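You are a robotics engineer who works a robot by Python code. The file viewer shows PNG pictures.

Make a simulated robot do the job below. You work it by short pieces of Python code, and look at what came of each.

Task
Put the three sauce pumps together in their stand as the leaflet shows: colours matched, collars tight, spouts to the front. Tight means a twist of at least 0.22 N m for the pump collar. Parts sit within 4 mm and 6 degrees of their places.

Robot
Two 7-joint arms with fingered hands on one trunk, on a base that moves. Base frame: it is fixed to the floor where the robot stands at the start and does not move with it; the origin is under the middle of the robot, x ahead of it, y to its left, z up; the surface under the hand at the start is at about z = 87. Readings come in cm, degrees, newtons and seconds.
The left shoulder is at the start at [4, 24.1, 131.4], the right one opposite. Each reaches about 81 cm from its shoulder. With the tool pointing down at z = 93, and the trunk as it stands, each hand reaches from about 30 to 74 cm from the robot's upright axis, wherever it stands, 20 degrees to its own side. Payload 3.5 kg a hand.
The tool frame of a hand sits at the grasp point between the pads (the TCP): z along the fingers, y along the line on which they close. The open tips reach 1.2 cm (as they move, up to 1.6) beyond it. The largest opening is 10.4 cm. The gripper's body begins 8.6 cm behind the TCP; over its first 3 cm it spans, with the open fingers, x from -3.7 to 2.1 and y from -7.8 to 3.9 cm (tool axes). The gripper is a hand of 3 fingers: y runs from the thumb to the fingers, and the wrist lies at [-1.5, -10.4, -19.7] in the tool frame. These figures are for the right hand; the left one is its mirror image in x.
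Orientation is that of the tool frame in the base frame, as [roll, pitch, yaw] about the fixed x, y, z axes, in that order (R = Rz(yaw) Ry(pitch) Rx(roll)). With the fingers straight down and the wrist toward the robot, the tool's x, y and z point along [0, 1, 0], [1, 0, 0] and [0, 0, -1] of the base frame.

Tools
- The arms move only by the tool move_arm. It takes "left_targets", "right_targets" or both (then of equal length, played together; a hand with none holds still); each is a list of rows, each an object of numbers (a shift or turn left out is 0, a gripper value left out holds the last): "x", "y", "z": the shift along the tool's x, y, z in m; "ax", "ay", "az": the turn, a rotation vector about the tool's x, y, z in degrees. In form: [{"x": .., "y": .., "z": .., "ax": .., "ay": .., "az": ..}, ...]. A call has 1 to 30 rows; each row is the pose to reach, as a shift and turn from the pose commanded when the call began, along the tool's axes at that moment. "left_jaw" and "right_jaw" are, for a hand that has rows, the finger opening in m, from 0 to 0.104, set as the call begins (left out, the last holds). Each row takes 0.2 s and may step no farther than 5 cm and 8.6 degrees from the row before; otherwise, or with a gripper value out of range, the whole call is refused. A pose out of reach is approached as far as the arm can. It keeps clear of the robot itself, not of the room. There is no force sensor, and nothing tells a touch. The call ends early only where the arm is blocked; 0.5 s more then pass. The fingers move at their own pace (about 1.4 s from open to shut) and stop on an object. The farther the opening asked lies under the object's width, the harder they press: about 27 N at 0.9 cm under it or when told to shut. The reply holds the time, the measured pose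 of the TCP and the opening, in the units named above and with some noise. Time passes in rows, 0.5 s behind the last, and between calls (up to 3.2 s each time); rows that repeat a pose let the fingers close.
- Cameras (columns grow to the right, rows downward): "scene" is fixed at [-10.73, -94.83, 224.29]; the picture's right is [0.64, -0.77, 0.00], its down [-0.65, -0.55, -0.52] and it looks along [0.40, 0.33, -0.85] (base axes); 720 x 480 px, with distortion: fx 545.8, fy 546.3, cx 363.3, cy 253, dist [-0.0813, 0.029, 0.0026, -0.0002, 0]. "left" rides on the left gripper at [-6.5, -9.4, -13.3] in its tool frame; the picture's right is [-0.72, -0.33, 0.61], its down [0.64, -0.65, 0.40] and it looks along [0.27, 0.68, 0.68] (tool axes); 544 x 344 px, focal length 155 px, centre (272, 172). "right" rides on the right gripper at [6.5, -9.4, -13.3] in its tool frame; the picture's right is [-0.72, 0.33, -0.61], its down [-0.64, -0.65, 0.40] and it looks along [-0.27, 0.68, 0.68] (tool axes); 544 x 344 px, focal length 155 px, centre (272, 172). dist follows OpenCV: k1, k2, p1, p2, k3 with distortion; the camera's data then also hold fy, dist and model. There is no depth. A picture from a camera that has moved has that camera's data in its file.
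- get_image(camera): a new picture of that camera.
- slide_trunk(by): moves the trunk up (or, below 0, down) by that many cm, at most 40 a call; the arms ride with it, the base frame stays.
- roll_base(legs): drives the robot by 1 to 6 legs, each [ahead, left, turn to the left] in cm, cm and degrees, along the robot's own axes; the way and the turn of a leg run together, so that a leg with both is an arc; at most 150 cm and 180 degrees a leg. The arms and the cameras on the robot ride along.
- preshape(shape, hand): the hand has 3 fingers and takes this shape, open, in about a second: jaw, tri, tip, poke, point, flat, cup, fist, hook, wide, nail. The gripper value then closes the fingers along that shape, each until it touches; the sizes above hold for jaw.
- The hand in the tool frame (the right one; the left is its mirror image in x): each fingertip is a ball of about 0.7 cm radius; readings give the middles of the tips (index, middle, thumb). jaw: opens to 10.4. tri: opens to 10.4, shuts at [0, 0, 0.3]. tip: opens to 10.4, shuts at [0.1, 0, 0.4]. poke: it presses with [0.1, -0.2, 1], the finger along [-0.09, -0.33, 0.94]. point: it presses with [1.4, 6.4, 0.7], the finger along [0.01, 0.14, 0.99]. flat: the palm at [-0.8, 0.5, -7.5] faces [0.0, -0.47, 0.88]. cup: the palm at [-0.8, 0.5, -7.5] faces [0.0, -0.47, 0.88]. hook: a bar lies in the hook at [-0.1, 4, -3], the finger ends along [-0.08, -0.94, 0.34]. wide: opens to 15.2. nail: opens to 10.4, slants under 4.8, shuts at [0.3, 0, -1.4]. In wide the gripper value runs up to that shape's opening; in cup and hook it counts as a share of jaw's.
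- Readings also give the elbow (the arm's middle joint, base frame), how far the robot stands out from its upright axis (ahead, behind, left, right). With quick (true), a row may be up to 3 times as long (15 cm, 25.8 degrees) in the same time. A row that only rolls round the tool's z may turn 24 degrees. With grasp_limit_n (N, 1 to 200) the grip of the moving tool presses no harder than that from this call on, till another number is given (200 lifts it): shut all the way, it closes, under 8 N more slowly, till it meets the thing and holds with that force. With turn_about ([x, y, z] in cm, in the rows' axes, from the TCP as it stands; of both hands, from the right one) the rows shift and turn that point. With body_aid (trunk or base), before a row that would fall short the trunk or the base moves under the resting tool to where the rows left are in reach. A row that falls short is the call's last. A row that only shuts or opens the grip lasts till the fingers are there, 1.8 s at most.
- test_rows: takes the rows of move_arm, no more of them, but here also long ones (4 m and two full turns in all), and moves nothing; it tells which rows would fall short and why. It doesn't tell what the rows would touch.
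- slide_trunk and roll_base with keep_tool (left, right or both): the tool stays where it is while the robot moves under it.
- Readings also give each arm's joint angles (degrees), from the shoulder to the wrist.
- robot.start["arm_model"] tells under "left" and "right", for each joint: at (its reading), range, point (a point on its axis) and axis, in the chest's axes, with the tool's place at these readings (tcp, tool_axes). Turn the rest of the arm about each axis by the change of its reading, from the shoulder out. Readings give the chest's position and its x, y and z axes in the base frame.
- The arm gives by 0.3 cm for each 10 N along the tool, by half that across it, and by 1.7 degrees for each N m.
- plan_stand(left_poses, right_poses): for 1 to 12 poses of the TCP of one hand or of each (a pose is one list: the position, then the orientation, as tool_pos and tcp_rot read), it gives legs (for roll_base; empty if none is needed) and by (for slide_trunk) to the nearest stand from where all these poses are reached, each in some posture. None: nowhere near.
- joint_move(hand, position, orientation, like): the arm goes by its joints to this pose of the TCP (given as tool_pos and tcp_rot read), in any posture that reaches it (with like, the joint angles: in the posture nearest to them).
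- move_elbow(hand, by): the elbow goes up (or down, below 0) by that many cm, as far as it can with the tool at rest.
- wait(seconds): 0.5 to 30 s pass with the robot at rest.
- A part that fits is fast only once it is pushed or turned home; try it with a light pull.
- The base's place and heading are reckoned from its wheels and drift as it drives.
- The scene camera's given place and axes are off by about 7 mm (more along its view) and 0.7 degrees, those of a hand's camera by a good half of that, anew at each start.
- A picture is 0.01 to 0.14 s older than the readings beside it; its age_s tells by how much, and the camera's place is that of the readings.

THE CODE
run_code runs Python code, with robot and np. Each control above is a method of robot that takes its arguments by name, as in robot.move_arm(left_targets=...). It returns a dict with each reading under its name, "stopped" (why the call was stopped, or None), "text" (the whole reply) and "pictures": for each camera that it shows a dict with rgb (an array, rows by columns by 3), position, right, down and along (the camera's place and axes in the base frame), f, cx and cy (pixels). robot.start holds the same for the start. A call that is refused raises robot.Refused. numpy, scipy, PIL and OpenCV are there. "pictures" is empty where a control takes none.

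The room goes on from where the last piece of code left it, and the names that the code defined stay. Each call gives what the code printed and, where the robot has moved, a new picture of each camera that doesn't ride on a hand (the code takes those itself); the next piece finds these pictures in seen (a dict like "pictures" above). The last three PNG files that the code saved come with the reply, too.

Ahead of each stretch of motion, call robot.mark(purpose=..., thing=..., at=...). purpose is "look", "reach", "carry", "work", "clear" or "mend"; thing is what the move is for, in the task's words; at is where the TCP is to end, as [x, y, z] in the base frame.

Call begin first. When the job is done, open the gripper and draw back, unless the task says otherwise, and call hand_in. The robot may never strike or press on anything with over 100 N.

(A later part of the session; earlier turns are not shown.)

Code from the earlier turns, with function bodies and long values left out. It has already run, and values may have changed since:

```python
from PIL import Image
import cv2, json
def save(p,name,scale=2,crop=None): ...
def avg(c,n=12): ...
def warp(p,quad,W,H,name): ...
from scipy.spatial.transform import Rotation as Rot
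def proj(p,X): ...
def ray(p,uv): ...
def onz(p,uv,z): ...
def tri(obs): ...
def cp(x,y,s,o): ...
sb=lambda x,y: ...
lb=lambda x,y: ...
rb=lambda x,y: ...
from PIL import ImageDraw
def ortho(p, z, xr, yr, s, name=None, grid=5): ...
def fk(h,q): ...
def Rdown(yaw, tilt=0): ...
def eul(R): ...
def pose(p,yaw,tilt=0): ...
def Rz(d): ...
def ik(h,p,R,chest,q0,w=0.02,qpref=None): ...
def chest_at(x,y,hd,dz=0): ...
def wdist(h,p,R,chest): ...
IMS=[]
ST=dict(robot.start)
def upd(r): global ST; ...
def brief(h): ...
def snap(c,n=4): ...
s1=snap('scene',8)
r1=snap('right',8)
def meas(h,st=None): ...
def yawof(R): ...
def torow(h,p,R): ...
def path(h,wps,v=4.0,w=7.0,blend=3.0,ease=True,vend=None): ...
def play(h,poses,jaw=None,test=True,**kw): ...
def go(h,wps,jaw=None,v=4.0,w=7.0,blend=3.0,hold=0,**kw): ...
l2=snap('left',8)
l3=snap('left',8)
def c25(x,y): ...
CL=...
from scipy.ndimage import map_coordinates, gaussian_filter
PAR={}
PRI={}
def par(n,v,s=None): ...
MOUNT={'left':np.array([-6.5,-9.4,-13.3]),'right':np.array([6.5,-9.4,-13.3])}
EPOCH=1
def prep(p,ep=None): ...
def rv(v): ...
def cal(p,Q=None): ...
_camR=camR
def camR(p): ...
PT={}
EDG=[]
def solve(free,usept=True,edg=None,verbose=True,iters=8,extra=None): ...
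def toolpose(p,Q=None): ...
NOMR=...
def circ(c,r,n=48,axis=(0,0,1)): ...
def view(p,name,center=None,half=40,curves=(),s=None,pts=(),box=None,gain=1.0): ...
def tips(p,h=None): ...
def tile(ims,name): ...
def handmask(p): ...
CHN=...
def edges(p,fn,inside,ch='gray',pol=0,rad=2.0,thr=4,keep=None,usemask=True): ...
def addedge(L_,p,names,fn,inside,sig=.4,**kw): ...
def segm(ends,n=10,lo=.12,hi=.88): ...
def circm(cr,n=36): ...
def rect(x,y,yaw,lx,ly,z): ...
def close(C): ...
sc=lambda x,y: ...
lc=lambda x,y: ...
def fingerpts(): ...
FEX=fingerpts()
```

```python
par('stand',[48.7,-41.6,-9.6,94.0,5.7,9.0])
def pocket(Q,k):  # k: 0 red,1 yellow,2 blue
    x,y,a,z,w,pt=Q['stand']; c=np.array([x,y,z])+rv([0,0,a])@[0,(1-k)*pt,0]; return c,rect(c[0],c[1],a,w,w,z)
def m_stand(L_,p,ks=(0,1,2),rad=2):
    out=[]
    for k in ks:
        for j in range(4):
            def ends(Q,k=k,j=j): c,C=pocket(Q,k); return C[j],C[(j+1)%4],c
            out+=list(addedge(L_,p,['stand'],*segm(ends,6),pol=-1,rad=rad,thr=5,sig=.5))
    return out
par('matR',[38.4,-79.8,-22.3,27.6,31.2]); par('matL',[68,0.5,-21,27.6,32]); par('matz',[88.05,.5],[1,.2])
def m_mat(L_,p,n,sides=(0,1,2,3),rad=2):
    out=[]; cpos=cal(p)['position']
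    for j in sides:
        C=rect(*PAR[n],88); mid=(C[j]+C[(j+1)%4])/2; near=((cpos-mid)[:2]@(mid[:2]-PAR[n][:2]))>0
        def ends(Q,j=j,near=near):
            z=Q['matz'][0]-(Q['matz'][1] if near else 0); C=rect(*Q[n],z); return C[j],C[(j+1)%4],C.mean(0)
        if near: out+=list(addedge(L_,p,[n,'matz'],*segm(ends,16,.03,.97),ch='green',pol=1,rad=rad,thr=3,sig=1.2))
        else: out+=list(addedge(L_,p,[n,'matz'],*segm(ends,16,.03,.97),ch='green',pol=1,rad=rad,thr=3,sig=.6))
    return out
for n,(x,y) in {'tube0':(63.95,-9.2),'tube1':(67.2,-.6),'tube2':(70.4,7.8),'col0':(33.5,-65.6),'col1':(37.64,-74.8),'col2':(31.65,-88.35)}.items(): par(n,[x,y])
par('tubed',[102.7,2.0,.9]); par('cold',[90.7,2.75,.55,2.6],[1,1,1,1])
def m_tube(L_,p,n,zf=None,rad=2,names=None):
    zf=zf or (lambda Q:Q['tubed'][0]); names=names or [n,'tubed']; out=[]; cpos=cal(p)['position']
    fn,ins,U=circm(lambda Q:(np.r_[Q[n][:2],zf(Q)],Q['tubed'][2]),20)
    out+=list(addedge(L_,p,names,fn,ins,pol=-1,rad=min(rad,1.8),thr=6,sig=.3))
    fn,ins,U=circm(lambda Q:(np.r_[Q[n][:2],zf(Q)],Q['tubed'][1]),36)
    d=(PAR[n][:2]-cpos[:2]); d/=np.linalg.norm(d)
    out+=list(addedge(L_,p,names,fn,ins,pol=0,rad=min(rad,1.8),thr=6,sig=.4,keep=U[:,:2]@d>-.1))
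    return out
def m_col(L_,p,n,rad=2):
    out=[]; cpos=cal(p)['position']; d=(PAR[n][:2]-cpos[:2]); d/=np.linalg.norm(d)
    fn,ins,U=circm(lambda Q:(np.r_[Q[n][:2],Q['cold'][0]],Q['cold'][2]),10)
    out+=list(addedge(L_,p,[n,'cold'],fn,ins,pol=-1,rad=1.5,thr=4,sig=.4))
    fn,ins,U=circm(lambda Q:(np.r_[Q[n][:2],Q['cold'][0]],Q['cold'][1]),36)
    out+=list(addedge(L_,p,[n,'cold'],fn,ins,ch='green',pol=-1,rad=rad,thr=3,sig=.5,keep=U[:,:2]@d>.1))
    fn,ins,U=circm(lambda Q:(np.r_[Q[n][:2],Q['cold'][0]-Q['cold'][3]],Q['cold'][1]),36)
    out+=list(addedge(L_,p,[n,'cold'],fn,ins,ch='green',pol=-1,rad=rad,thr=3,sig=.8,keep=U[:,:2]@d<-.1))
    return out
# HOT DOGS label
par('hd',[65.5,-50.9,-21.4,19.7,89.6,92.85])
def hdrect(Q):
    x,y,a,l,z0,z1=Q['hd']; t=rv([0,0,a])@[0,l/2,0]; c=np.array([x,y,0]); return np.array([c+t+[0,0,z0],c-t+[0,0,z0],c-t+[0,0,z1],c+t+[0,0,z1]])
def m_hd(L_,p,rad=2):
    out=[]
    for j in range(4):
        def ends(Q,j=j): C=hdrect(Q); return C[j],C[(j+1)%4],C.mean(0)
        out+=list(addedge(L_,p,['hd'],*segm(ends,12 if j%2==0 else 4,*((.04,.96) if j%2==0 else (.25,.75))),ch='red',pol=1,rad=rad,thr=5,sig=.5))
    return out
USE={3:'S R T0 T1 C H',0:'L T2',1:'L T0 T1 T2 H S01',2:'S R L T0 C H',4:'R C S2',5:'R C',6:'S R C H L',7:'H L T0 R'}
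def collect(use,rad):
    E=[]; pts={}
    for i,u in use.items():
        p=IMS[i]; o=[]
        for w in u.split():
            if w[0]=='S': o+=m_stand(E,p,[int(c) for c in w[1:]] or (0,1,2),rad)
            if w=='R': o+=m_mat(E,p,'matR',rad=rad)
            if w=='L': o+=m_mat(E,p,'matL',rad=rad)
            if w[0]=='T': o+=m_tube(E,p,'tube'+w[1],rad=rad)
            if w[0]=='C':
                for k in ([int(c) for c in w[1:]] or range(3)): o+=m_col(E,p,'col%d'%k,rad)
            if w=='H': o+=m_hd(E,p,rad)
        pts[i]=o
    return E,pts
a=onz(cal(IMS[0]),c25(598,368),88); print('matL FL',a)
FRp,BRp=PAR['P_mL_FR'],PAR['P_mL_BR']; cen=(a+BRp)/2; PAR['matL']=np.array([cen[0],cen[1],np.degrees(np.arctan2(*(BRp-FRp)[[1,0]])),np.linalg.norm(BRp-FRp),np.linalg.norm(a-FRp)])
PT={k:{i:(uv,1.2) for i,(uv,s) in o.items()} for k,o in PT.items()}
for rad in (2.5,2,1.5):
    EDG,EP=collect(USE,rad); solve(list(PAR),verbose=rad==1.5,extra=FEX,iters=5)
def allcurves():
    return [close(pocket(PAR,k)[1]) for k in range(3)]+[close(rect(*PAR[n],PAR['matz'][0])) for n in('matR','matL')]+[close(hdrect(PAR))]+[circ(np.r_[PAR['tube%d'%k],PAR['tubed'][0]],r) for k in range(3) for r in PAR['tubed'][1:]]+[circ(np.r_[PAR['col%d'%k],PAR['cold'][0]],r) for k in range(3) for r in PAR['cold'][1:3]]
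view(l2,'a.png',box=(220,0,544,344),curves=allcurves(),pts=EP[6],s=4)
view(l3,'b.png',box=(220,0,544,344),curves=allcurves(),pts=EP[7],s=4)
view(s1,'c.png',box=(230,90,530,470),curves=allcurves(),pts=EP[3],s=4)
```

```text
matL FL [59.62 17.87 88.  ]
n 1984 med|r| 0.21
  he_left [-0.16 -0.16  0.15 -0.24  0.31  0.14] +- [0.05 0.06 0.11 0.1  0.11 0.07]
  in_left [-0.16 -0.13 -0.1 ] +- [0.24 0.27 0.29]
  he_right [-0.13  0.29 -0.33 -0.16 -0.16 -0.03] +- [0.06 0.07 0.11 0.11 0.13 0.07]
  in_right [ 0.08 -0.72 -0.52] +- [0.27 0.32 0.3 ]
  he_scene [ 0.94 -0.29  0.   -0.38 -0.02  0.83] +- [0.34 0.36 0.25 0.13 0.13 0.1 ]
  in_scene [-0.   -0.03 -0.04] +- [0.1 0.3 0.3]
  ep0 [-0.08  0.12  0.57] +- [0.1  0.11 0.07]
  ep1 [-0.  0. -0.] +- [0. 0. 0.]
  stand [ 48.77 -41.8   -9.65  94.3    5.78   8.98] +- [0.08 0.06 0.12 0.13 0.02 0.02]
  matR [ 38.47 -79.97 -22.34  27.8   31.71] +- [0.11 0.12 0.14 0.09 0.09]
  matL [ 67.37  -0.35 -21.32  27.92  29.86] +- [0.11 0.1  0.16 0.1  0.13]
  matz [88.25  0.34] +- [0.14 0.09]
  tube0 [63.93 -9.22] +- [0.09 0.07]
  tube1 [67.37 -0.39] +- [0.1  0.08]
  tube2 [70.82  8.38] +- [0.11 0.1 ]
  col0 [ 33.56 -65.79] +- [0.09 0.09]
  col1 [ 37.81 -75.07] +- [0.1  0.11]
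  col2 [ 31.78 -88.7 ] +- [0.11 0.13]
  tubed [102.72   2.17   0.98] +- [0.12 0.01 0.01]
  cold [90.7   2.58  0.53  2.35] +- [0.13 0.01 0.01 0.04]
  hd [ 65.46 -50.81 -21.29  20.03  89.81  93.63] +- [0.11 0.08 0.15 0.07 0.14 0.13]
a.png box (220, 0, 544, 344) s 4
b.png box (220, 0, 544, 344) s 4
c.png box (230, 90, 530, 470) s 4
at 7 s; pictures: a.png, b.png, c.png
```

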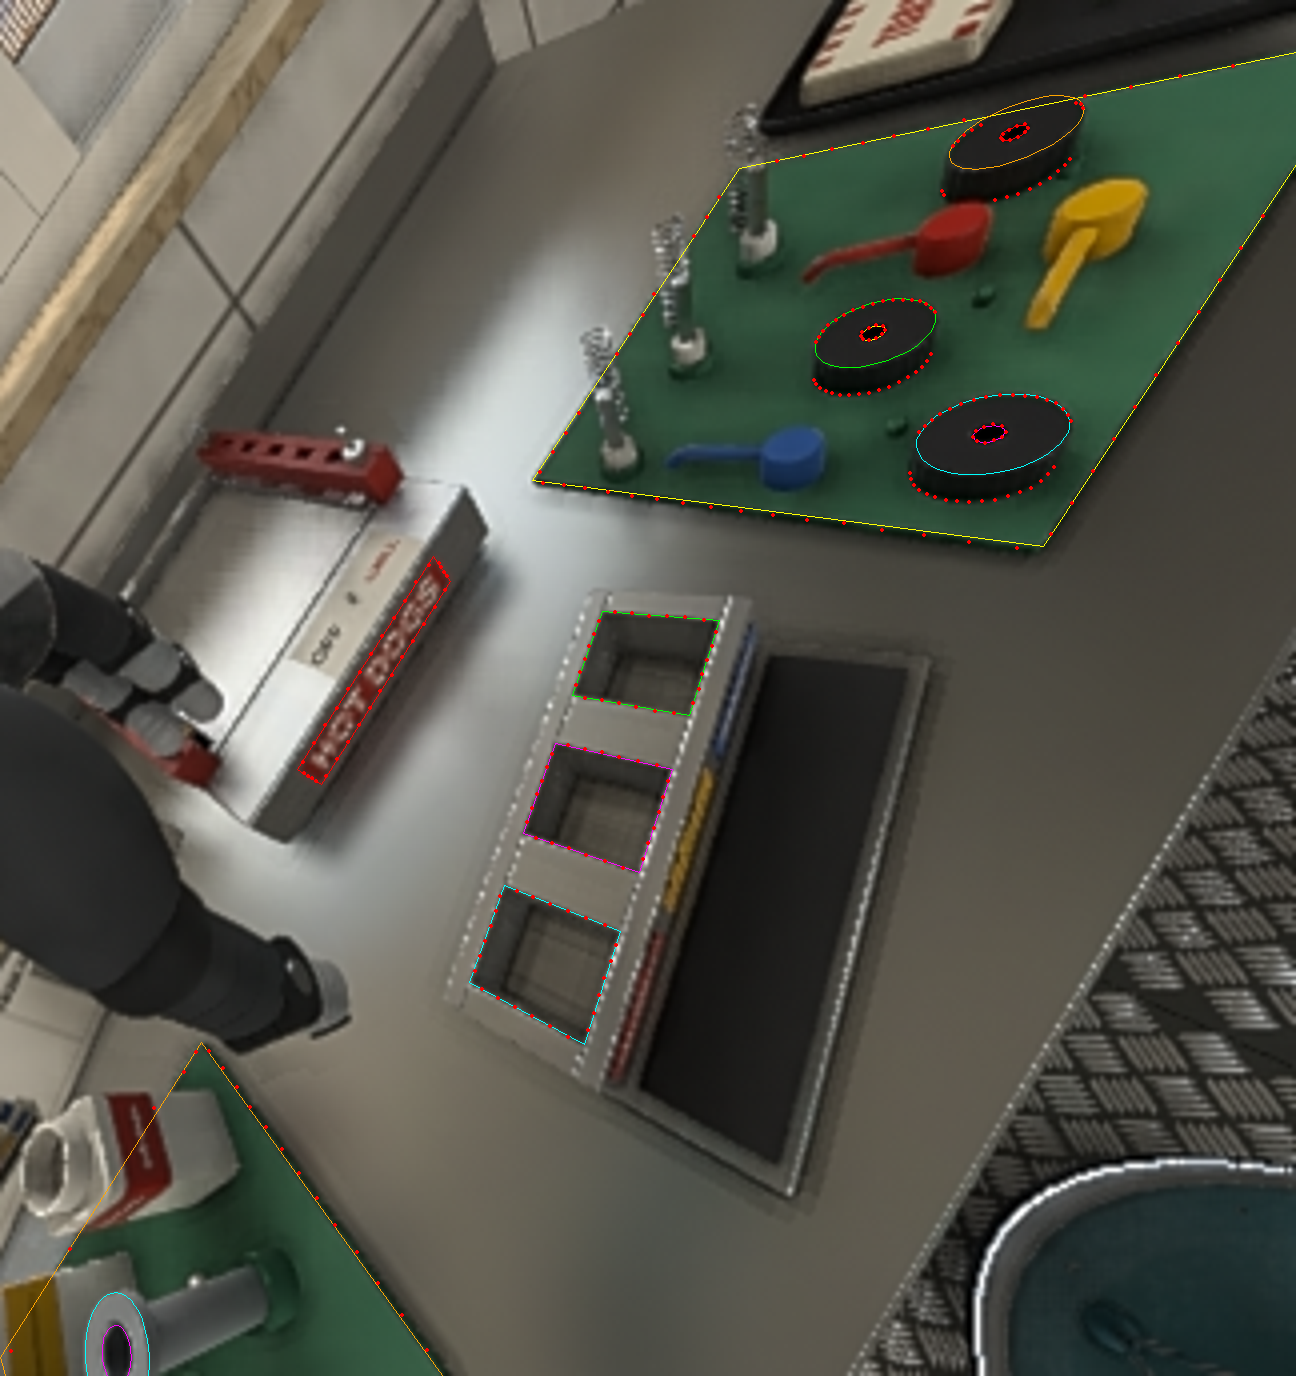

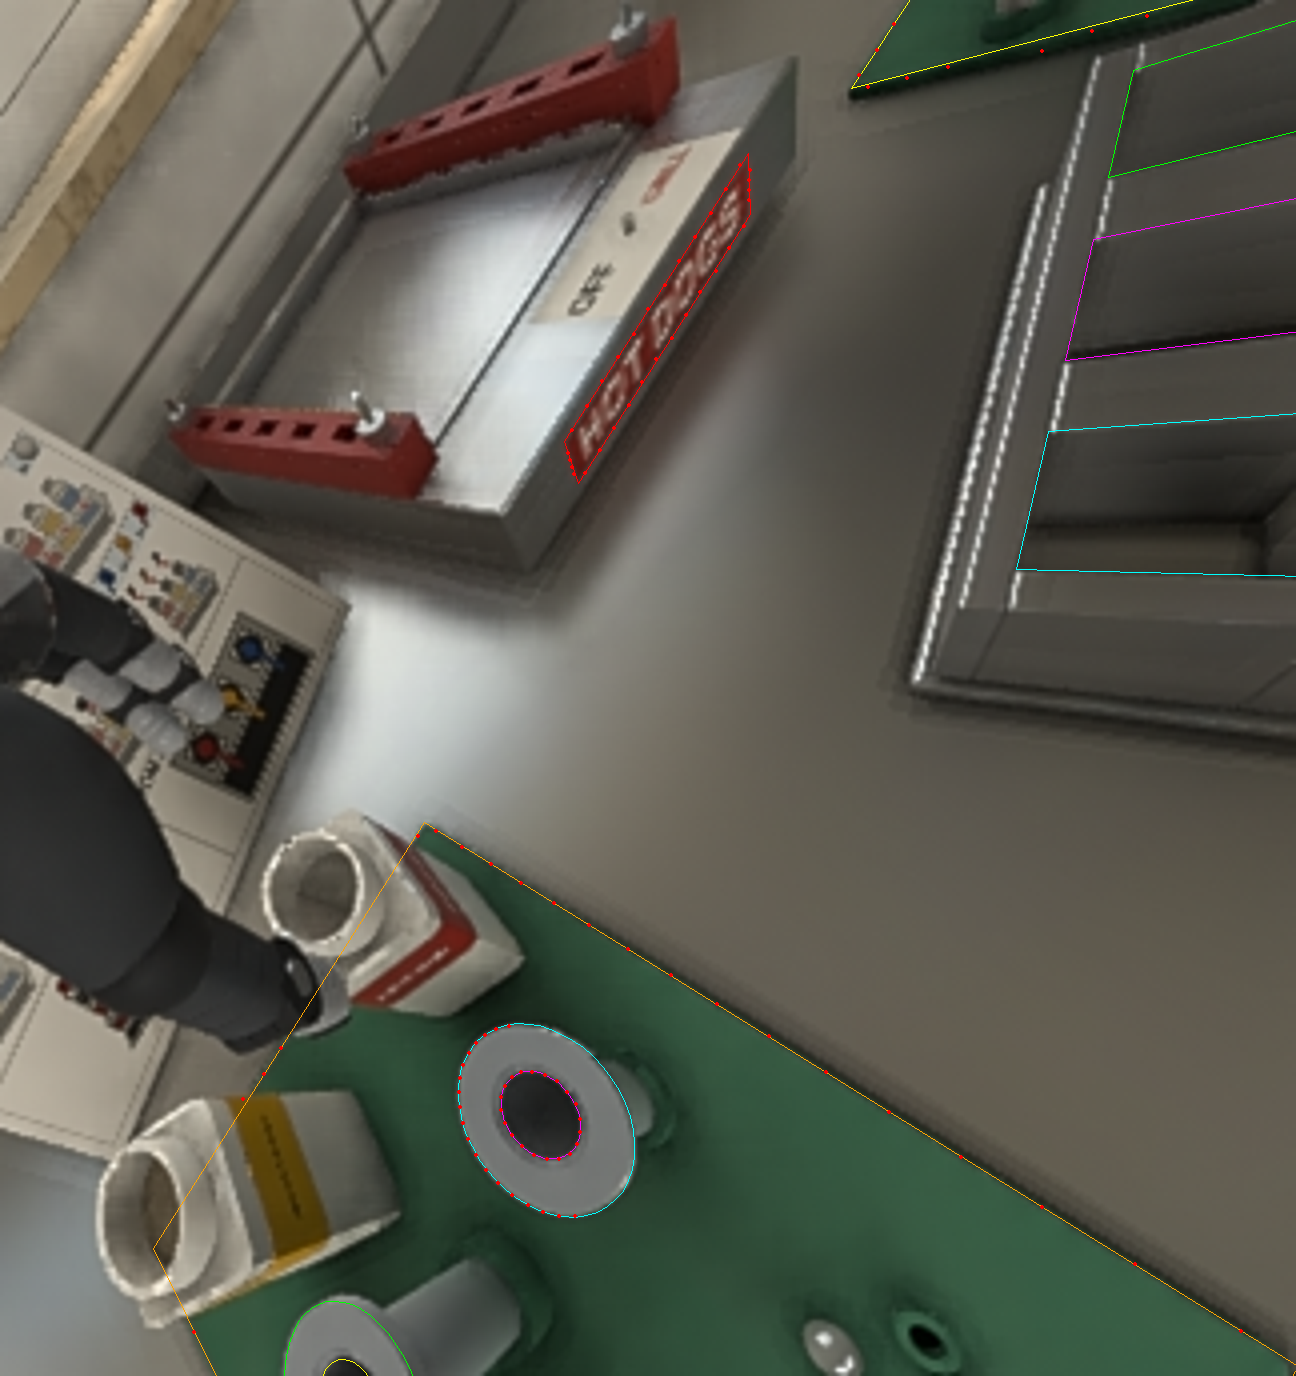

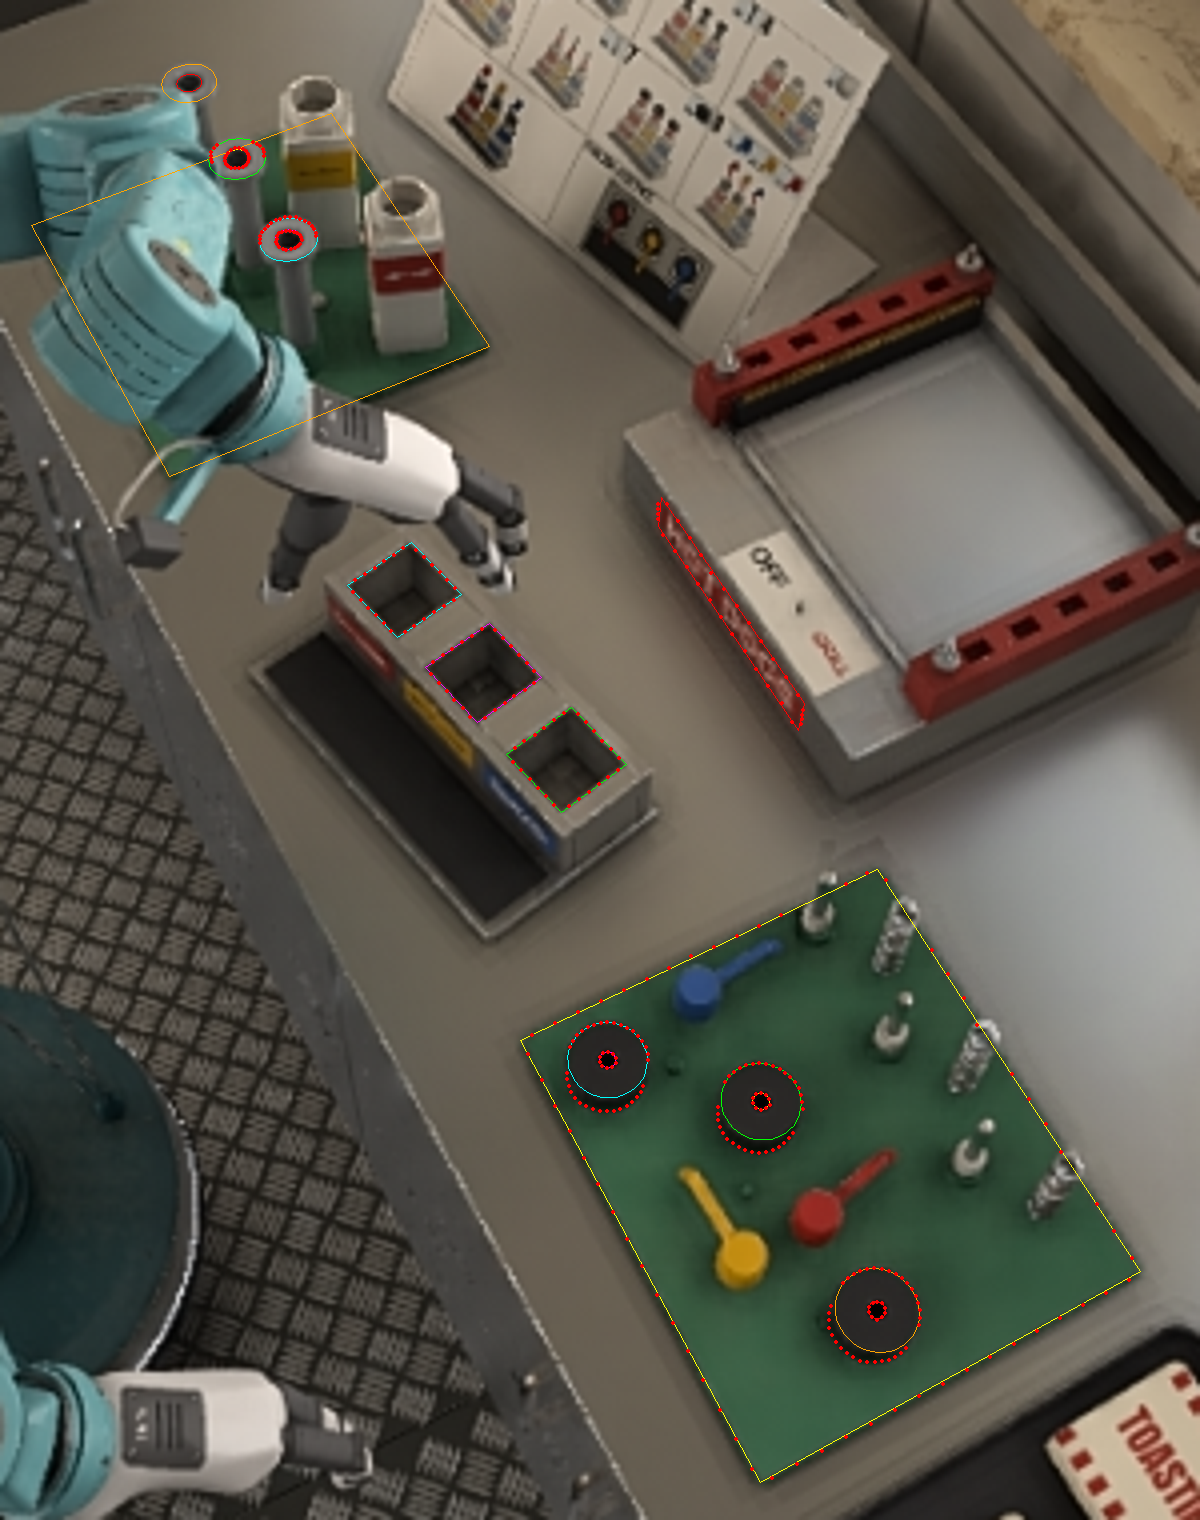

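```python
par('bot0',[72.1,-13.2,-44]); par('bot1',[75.4,-.6,-45]); par('bot2',[60.0,6.6,9])
par('botd',[5.4,8.3,11.4,15.1,2.05,1.75])  # width, band lo, band hi, top (above foot), neck outer, inner radius
BCH=['red','yel','blue']
def botT(Q,k,p=None):
    x,y,a=Q['bot%d'%k]; return np.array([x,y,Q['matz'][0]]),rv([0,0,a])
def botcurves(T):
    t,R=T; w,b0,b1,zt,ro,ri=PAR['botd']
    return [close(rect(0,0,0,w,w,z))@R.T+t for z in(0,b0,b1)]+[circ([0,0,zt],r)@R.T+t for r in(ro,ri)]
def m_bot(L_,p,k,Tf=None,names=None,rad=2,foot=True,neck=True,band=True,sil=True,footch='green'):
    Tf=Tf or (lambda Q:botT(Q,k)); names=(names or ['bot%d'%k,'matz'])+['botd']; out=[]; t,R=Tf(PAR); cl=R.T@(cal(p)['position']-t); w=PAR['botd'][0]
    N=np.array([[0,-1],[1,0],[0,1],[-1,0]]); vis=[(cl[:2]@n-w/2)/np.linalg.norm(cl-[0,0,8])>.1 for n in N]
    def W(Q,X): t,R=Tf(Q); return np.array(X)@R.T+t
    for j in range(4):
        if not vis[j]: continue
        for zi,dz in ((1,1),(2,-1)) if band else ():
            def ends(Q,j=j,zi=zi,dz=dz): C=rect(0,0,0,Q['botd'][0],Q['botd'][0],Q['botd'][zi]); return W(Q,[C[j],C[(j+1)%4],(C[j]+C[(j+1)%4])/2+[0,0,30*dz]])
            out+=list(addedge(L_,p,names,*segm(ends,8),ch=BCH[k],pol=1,rad=rad,thr=5,sig=.5))
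        if foot:
            def ends(Q,j=j): C=rect(0,0,0,Q['botd'][0],Q['botd'][0],0); return W(Q,[C[j],C[(j+1)%4],(C[j]+C[(j+1)%4])/2+[0,0,30]])
            out+=list(addedge(L_,p,names,*segm(ends,8),pol=1 if footch=='green' else 0,rad=rad,thr=8,sig=.5))
    if sil:
        front=[(cl[:2]@n-w/2)>0 for n in N]
        for j in range(4):
            if front[j]!=front[j-1]:
                def ends(Q,j=j):
                    C=rect(0,0,0,Q['botd'][0]-.12,Q['botd'][0]-.12,0); return W(Q,[C[j]+[0,0,Q['botd'][1]],C[j]+[0,0,Q['botd'][2]],[0,0,10]])
                out+=list(addedge(L_,p,names,*segm(ends,4,.2,.8),ch=BCH[k],pol=1,rad=rad,thr=5,sig=.7))
    if neck:
        fn0,ins0,U=circm(lambda Q:(np.array([0,0,Q['botd'][3]]),Q['botd'][5]),24)
        out+=list(addedge(L_,p,names,lambda Q:W(Q,fn0(Q)),lambda Q:(ins0(Q)[0]@Tf(Q)[1].T,W(Q,ins0(Q)[1])),pol=-1,rad=rad,thr=6,sig=.6))
    return out
BUSE={0:[0,1,2],1:[0,2],2:[0],6:[0],7:[0,1]}
for rad in (3,2.5,2,1.5):
    EB=[]; BP={i:sum([m_bot(EB,IMS[i],k,rad=rad) for k in ks],[]) for i,ks in BUSE.items()}
    solve(['bot0','bot1','bot2','botd'],usept=False,edg=EB,verbose=rad==1.5)
bc=sum([botcurves(botT(PAR,k)) for k in range(3)],[])
view(l3,'a.png',box=(235,190,365,340),curves=bc,pts=BP[7],s=8)
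view(IMS[0],'b.png',box=(235,100,355,190),curves=bc,pts=BP[0],s=10)
view(IMS[1],'c.png',box=(270,130,365,245),curves=bc,pts=BP[1],s=10)
```

```text
n 617 med|r| 0.43
  bot0 [ 72.18 -13.18 -40.05] +- [0.03 0.01 0.43]
  bot1 [ 75.74  -0.59 -41.81] +- [0.03 0.02 0.75]
  bot2 [60.43  6.98  8.61] +- [0.03 0.03 0.85]
  botd [ 5.45  7.52 11.55 15.    2.05  1.82] +- [   0.03    0.03    0.03    0.03 1000.      0.01]
a.png box (235, 190, 365, 340) s 8
b.png box (235, 100, 355, 190) s 10
c.png box (270, 130, 365, 245) s 10
at 7 s; pictures: a.png, b.png, c.png
```

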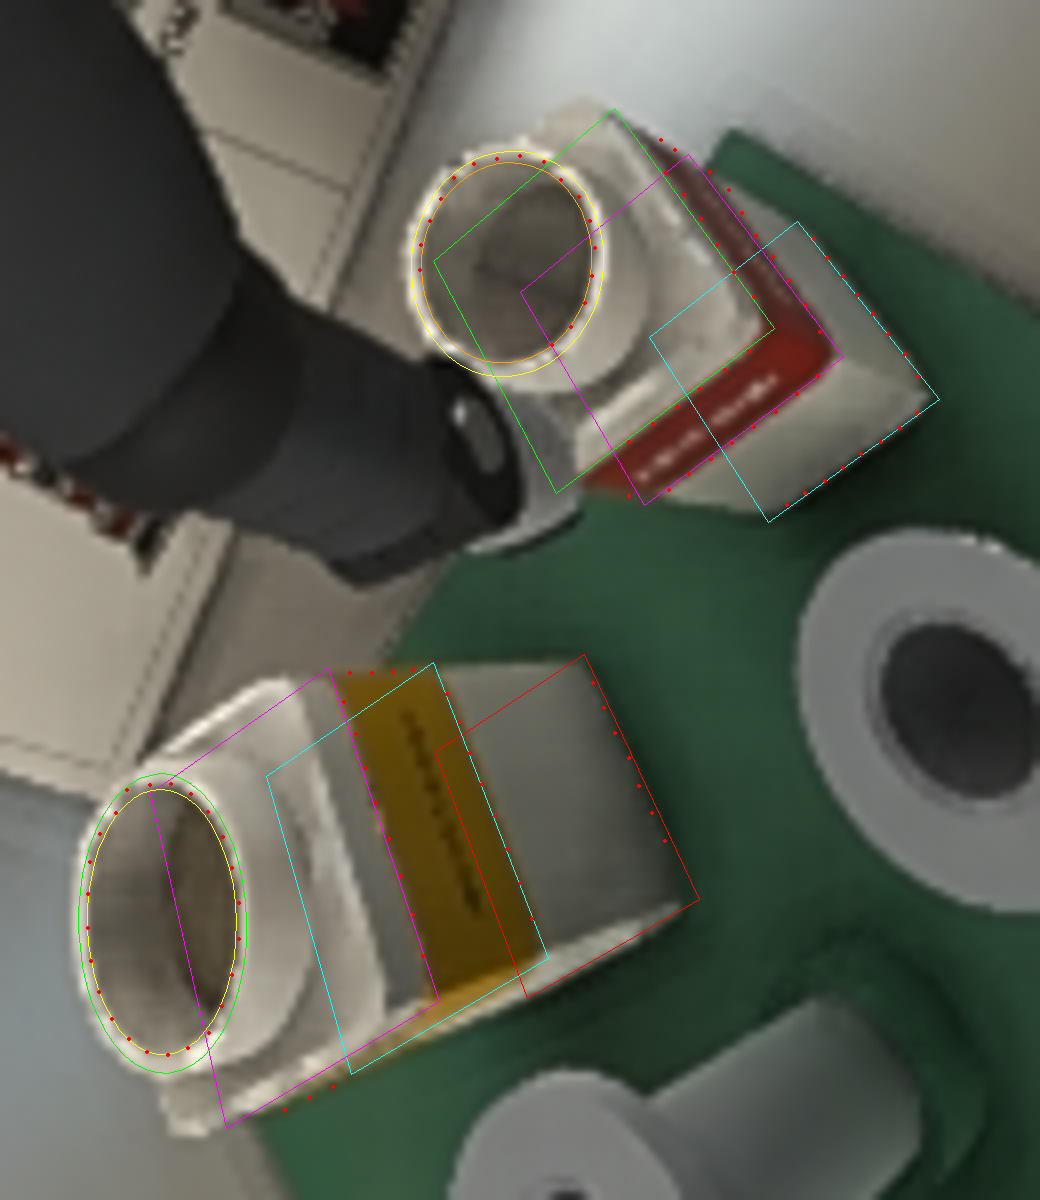

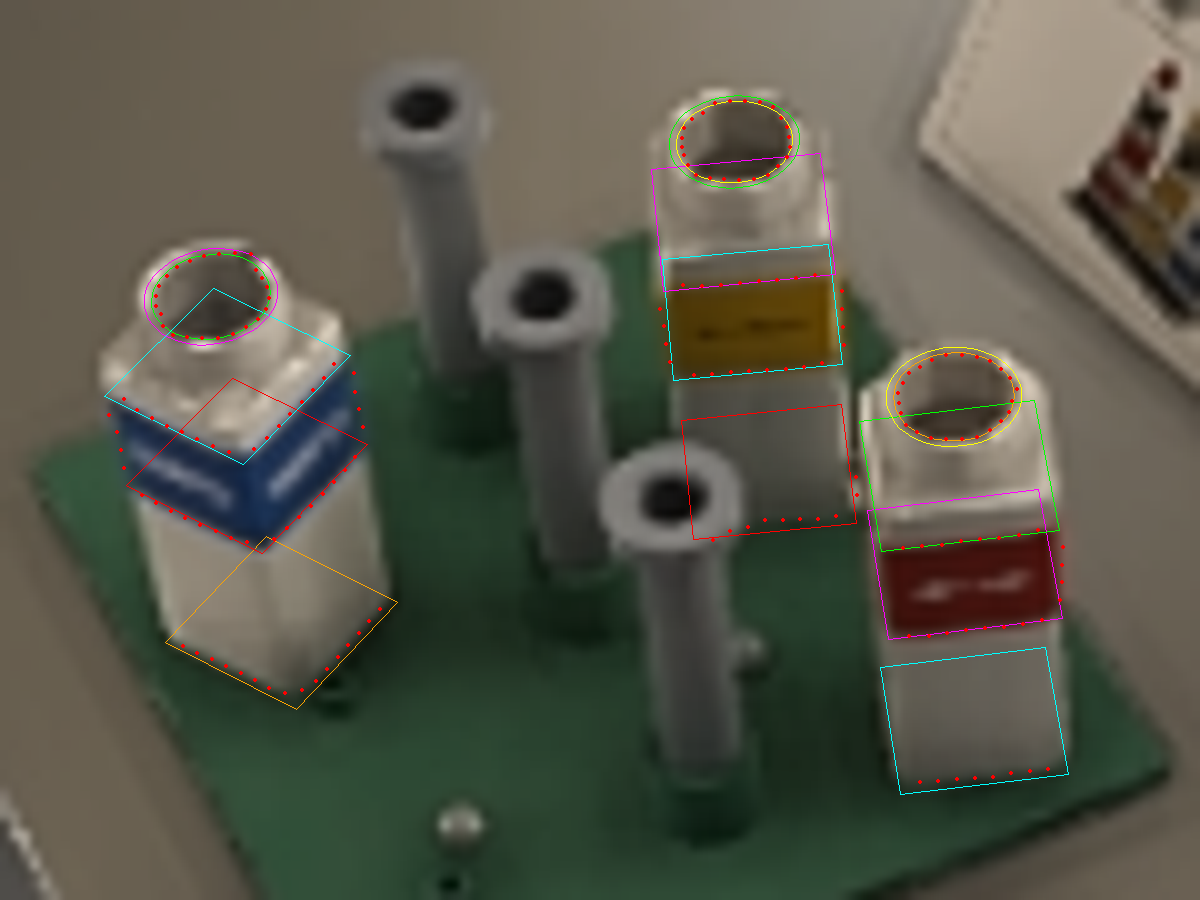

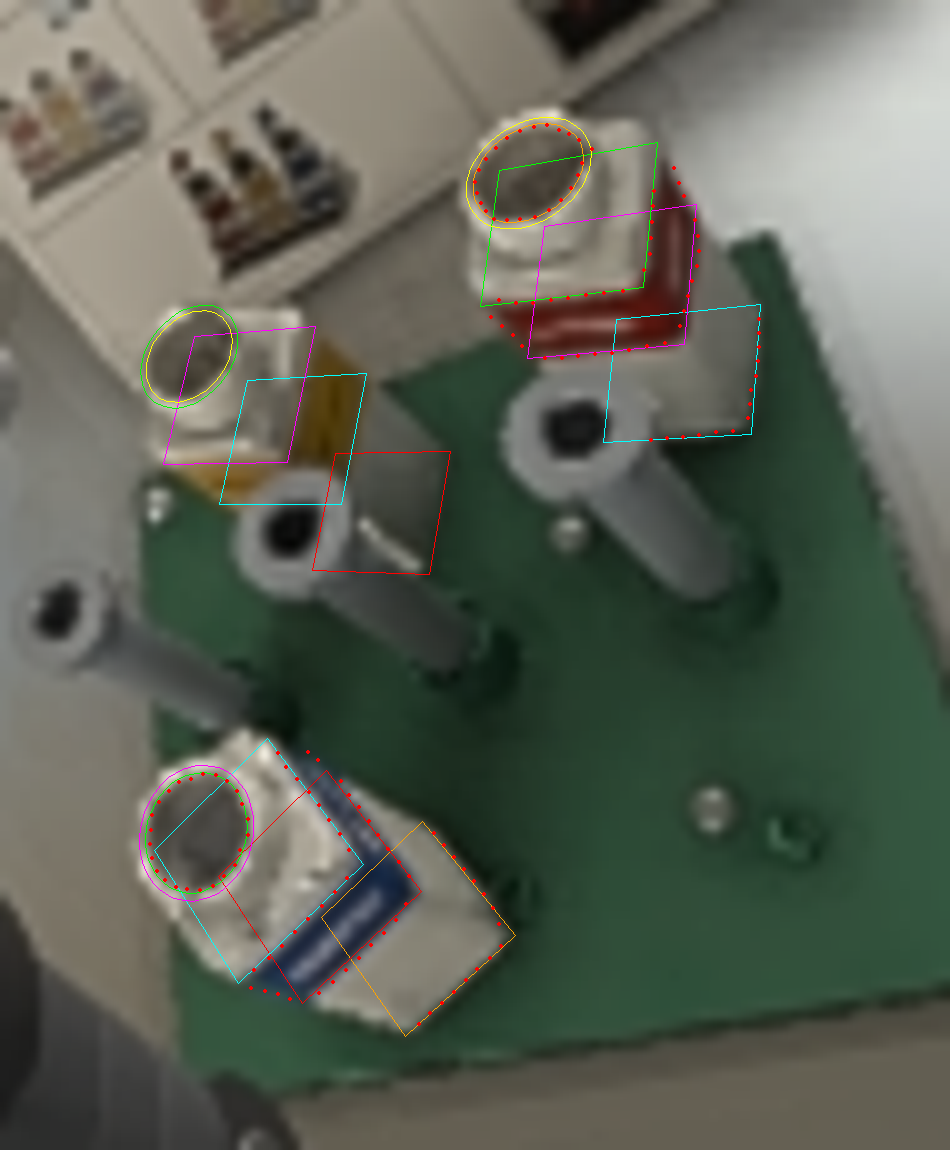

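```python
def snapc(c,n=4):
    p=snap(c,n); prep(p); return p
Rg=Rdown(-40.5); g=np.r_[PAR['bot0'][:2],99.0]-Rg@[.1,0,0]
robot.mark(purpose='reach',thing='ketchup bottle',at=g.tolist())
go('left',[(g+[0,0,7],Rg),(g,Rg)],v=3)
l4=snapc('left')
go('left',[(g,Rg)],jaw=0,grasp_limit_n=18)
print(ST['left_fingertips'])
l5=snapc('left')
tile([view(p,None,box=(225,130,365,300),curves=botcurves(botT(PAR,0))+tips(p),s=6) for p in (l4,l5)],'a.png')
```

```text
t 8.9 left rows 6 cmd [ 72.12 -13.26  99.  ] yaw -40.5 err [ 0.03 -0.04 -0.03] [ 0.05  0.22 -0.2 ] w 7.93 q [ 68  76 -82  89  68 -38  26] chz 131.29
  NOTE ["left joints allow a turn about the tool's z of: [70.0, -140.0]"]
t 10.6 left rows 1 cmd [ 72.12 -13.26  99.  ] yaw -40.5 err [ 0.02 -0.04 -0.02] [ 0.05  0.22 -0.2 ] w 5.4 q [ 68  76 -82  90  68 -38  26] chz 131.29
  NOTE ["left joints allow a turn about the tool's z of: [70.0, -140.0]"]
[[-0.58, 3.07, 0.37], [1.07, 3.25, 0.38], [-0.01, -3.8, 0.25]]
at 11 s; pictures: scene, a.png
```

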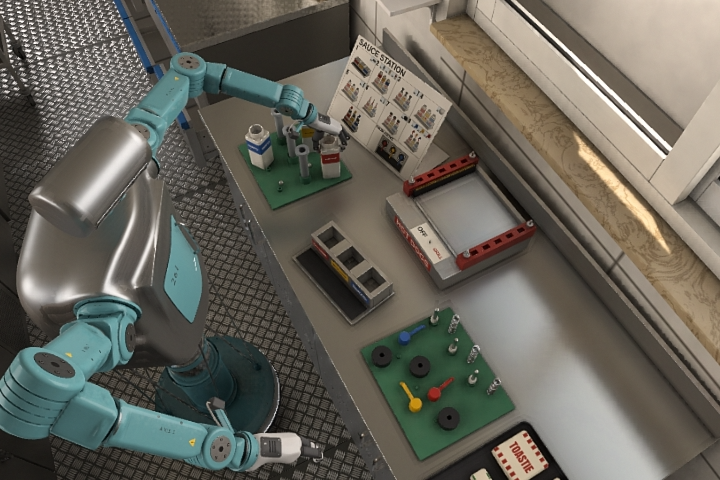

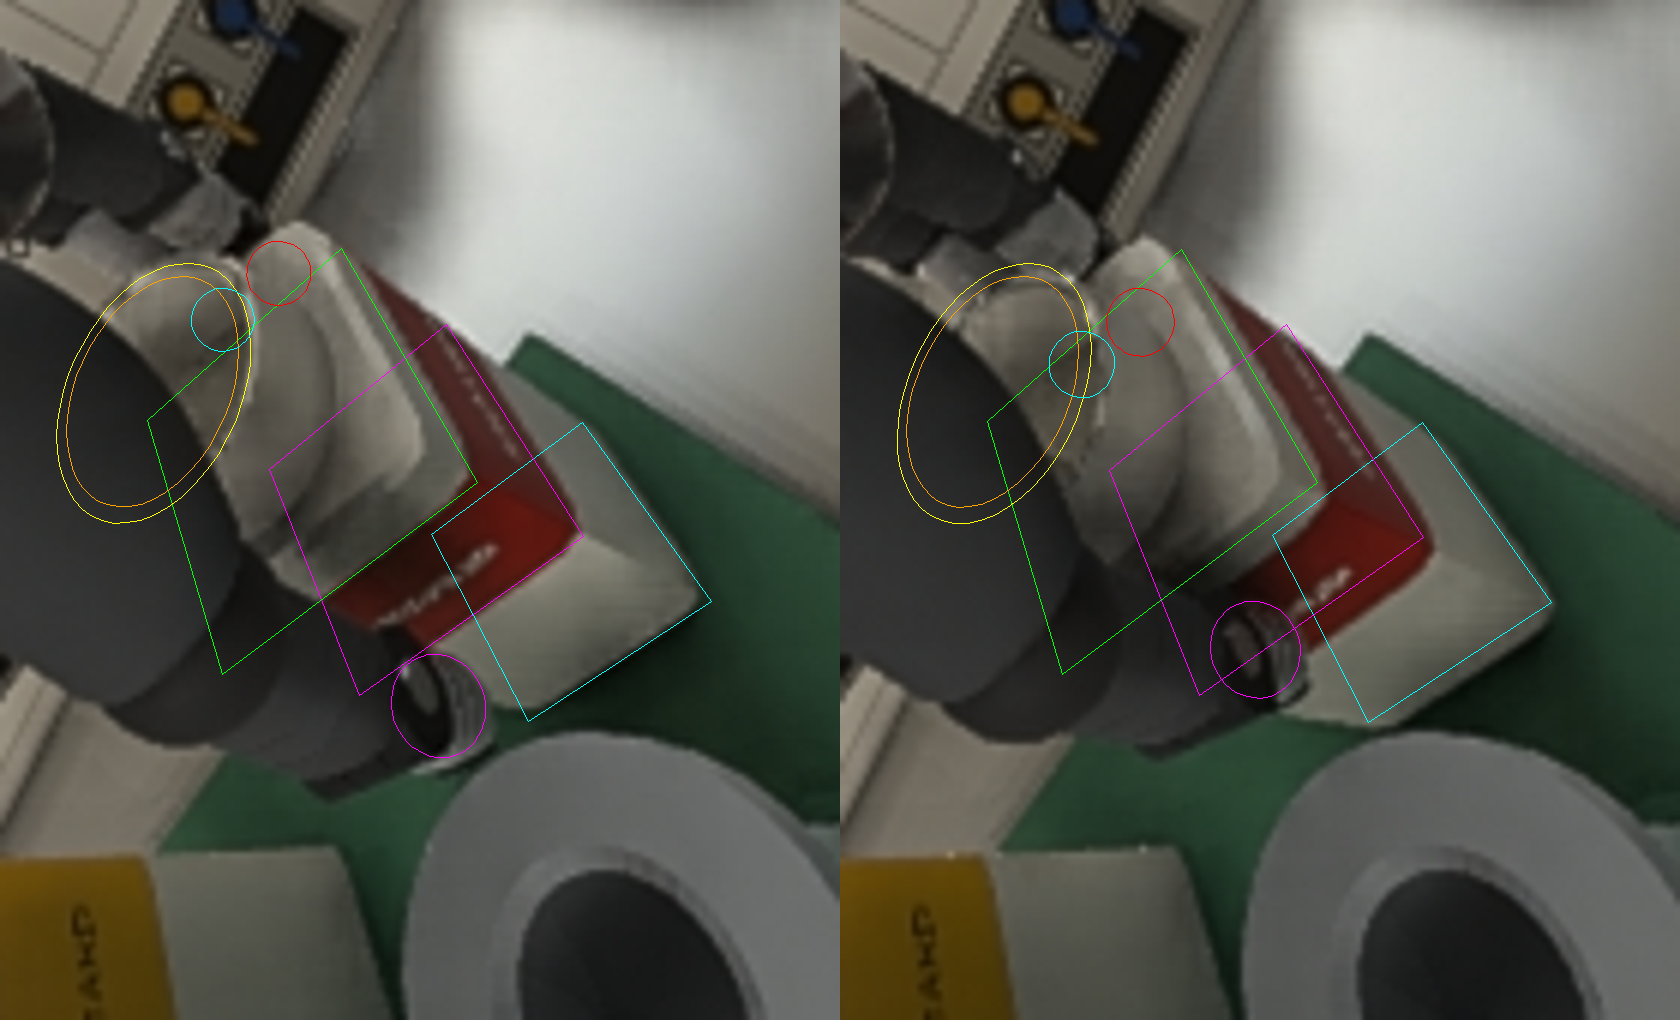

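```python
pk=pocket(PAR,0)[0]; Rp=Rdown(PAR['stand'][2])
t=np.r_[pk[:2],106.8]-Rp@[.1,-.3,0]
robot.mark(purpose='carry',thing='ketchup bottle',at=[t[0],t[1],99.3])
go('left',[(g+[0,0,7],Rg),(t+[0,0,1.5],Rp),(t,Rp)],v=3.5)
print(ST['left_fingertips'])
l6=snapc('left'); s6=snapc('scene')
def heldT(p,name):
    def Tf(Q):
        t,R=toolpose(p,Q); d=Q[name]; return t+R@d[:3],R@rv(d[3:])@Rdown(0).T
    return Tf
par('hb',[.1,-.3,10.75,0,0,0],[.3,.4,.1,2,2,2])
for rad in (3,2,1.5):
    E=[]; o=m_bot(E,l6,0,heldT(l6,'hb'),['hb'],rad=rad,footch='any',neck=False); solve(['hb'],usept=False,edg=E,verbose=rad==1.5)
view(l6,'a.png',box=(225,110,405,300),curves=botcurves(heldT(l6,'hb')(PAR))+[close(pocket(PAR,k)[1]) for k in range(3)],pts=o,s=6)
view(s6,'b.png',center=t-[0,0,6],half=50,curves=botcurves(heldT(l6,'hb')(PAR))+[close(pocket(PAR,k)[1]) for k in range(3)],s=10)
print(heldT(l6,'hb')(PAR),pk)
```

```text
t 13.7 left rows 13 cmd [ 50.55 -33.1  106.8 ] yaw -9.6 err [ 0.13 -0.17 -0.06] [ 0.1  -0.02  0.05] w 4.8 q [  76   38  -79  114   41 -106  102] chz 131.7
  NOTE ["left joints allow a turn about the tool's z of: [250.0, -80.0]"]
[[-0.5, 2.99, 0.43], [1.07, 3.04, 0.41], [0.05, -3.51, 0.26]]
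n 47 med|r| 0.36
  hb [ 0.17 -0.27 10.76 -0.69  0.7  -1.14] +- [0.03 0.03 0.1  0.22 0.17 0.46]
a.png box (225, 110, 405, 300) s 6
b.png box (280, 173, 380, 273) s 10
(array([ 50.38, -33.12,  95.95]), array([[ 0.99,  0.15, -0.02],
       [-0.15,  0.99, -0.01],
       [ 0.01,  0.01,  1.  ]])) [ 50.27 -32.95  94.3 ]
at 14 s; pictures: scene, a.png, b.png
```

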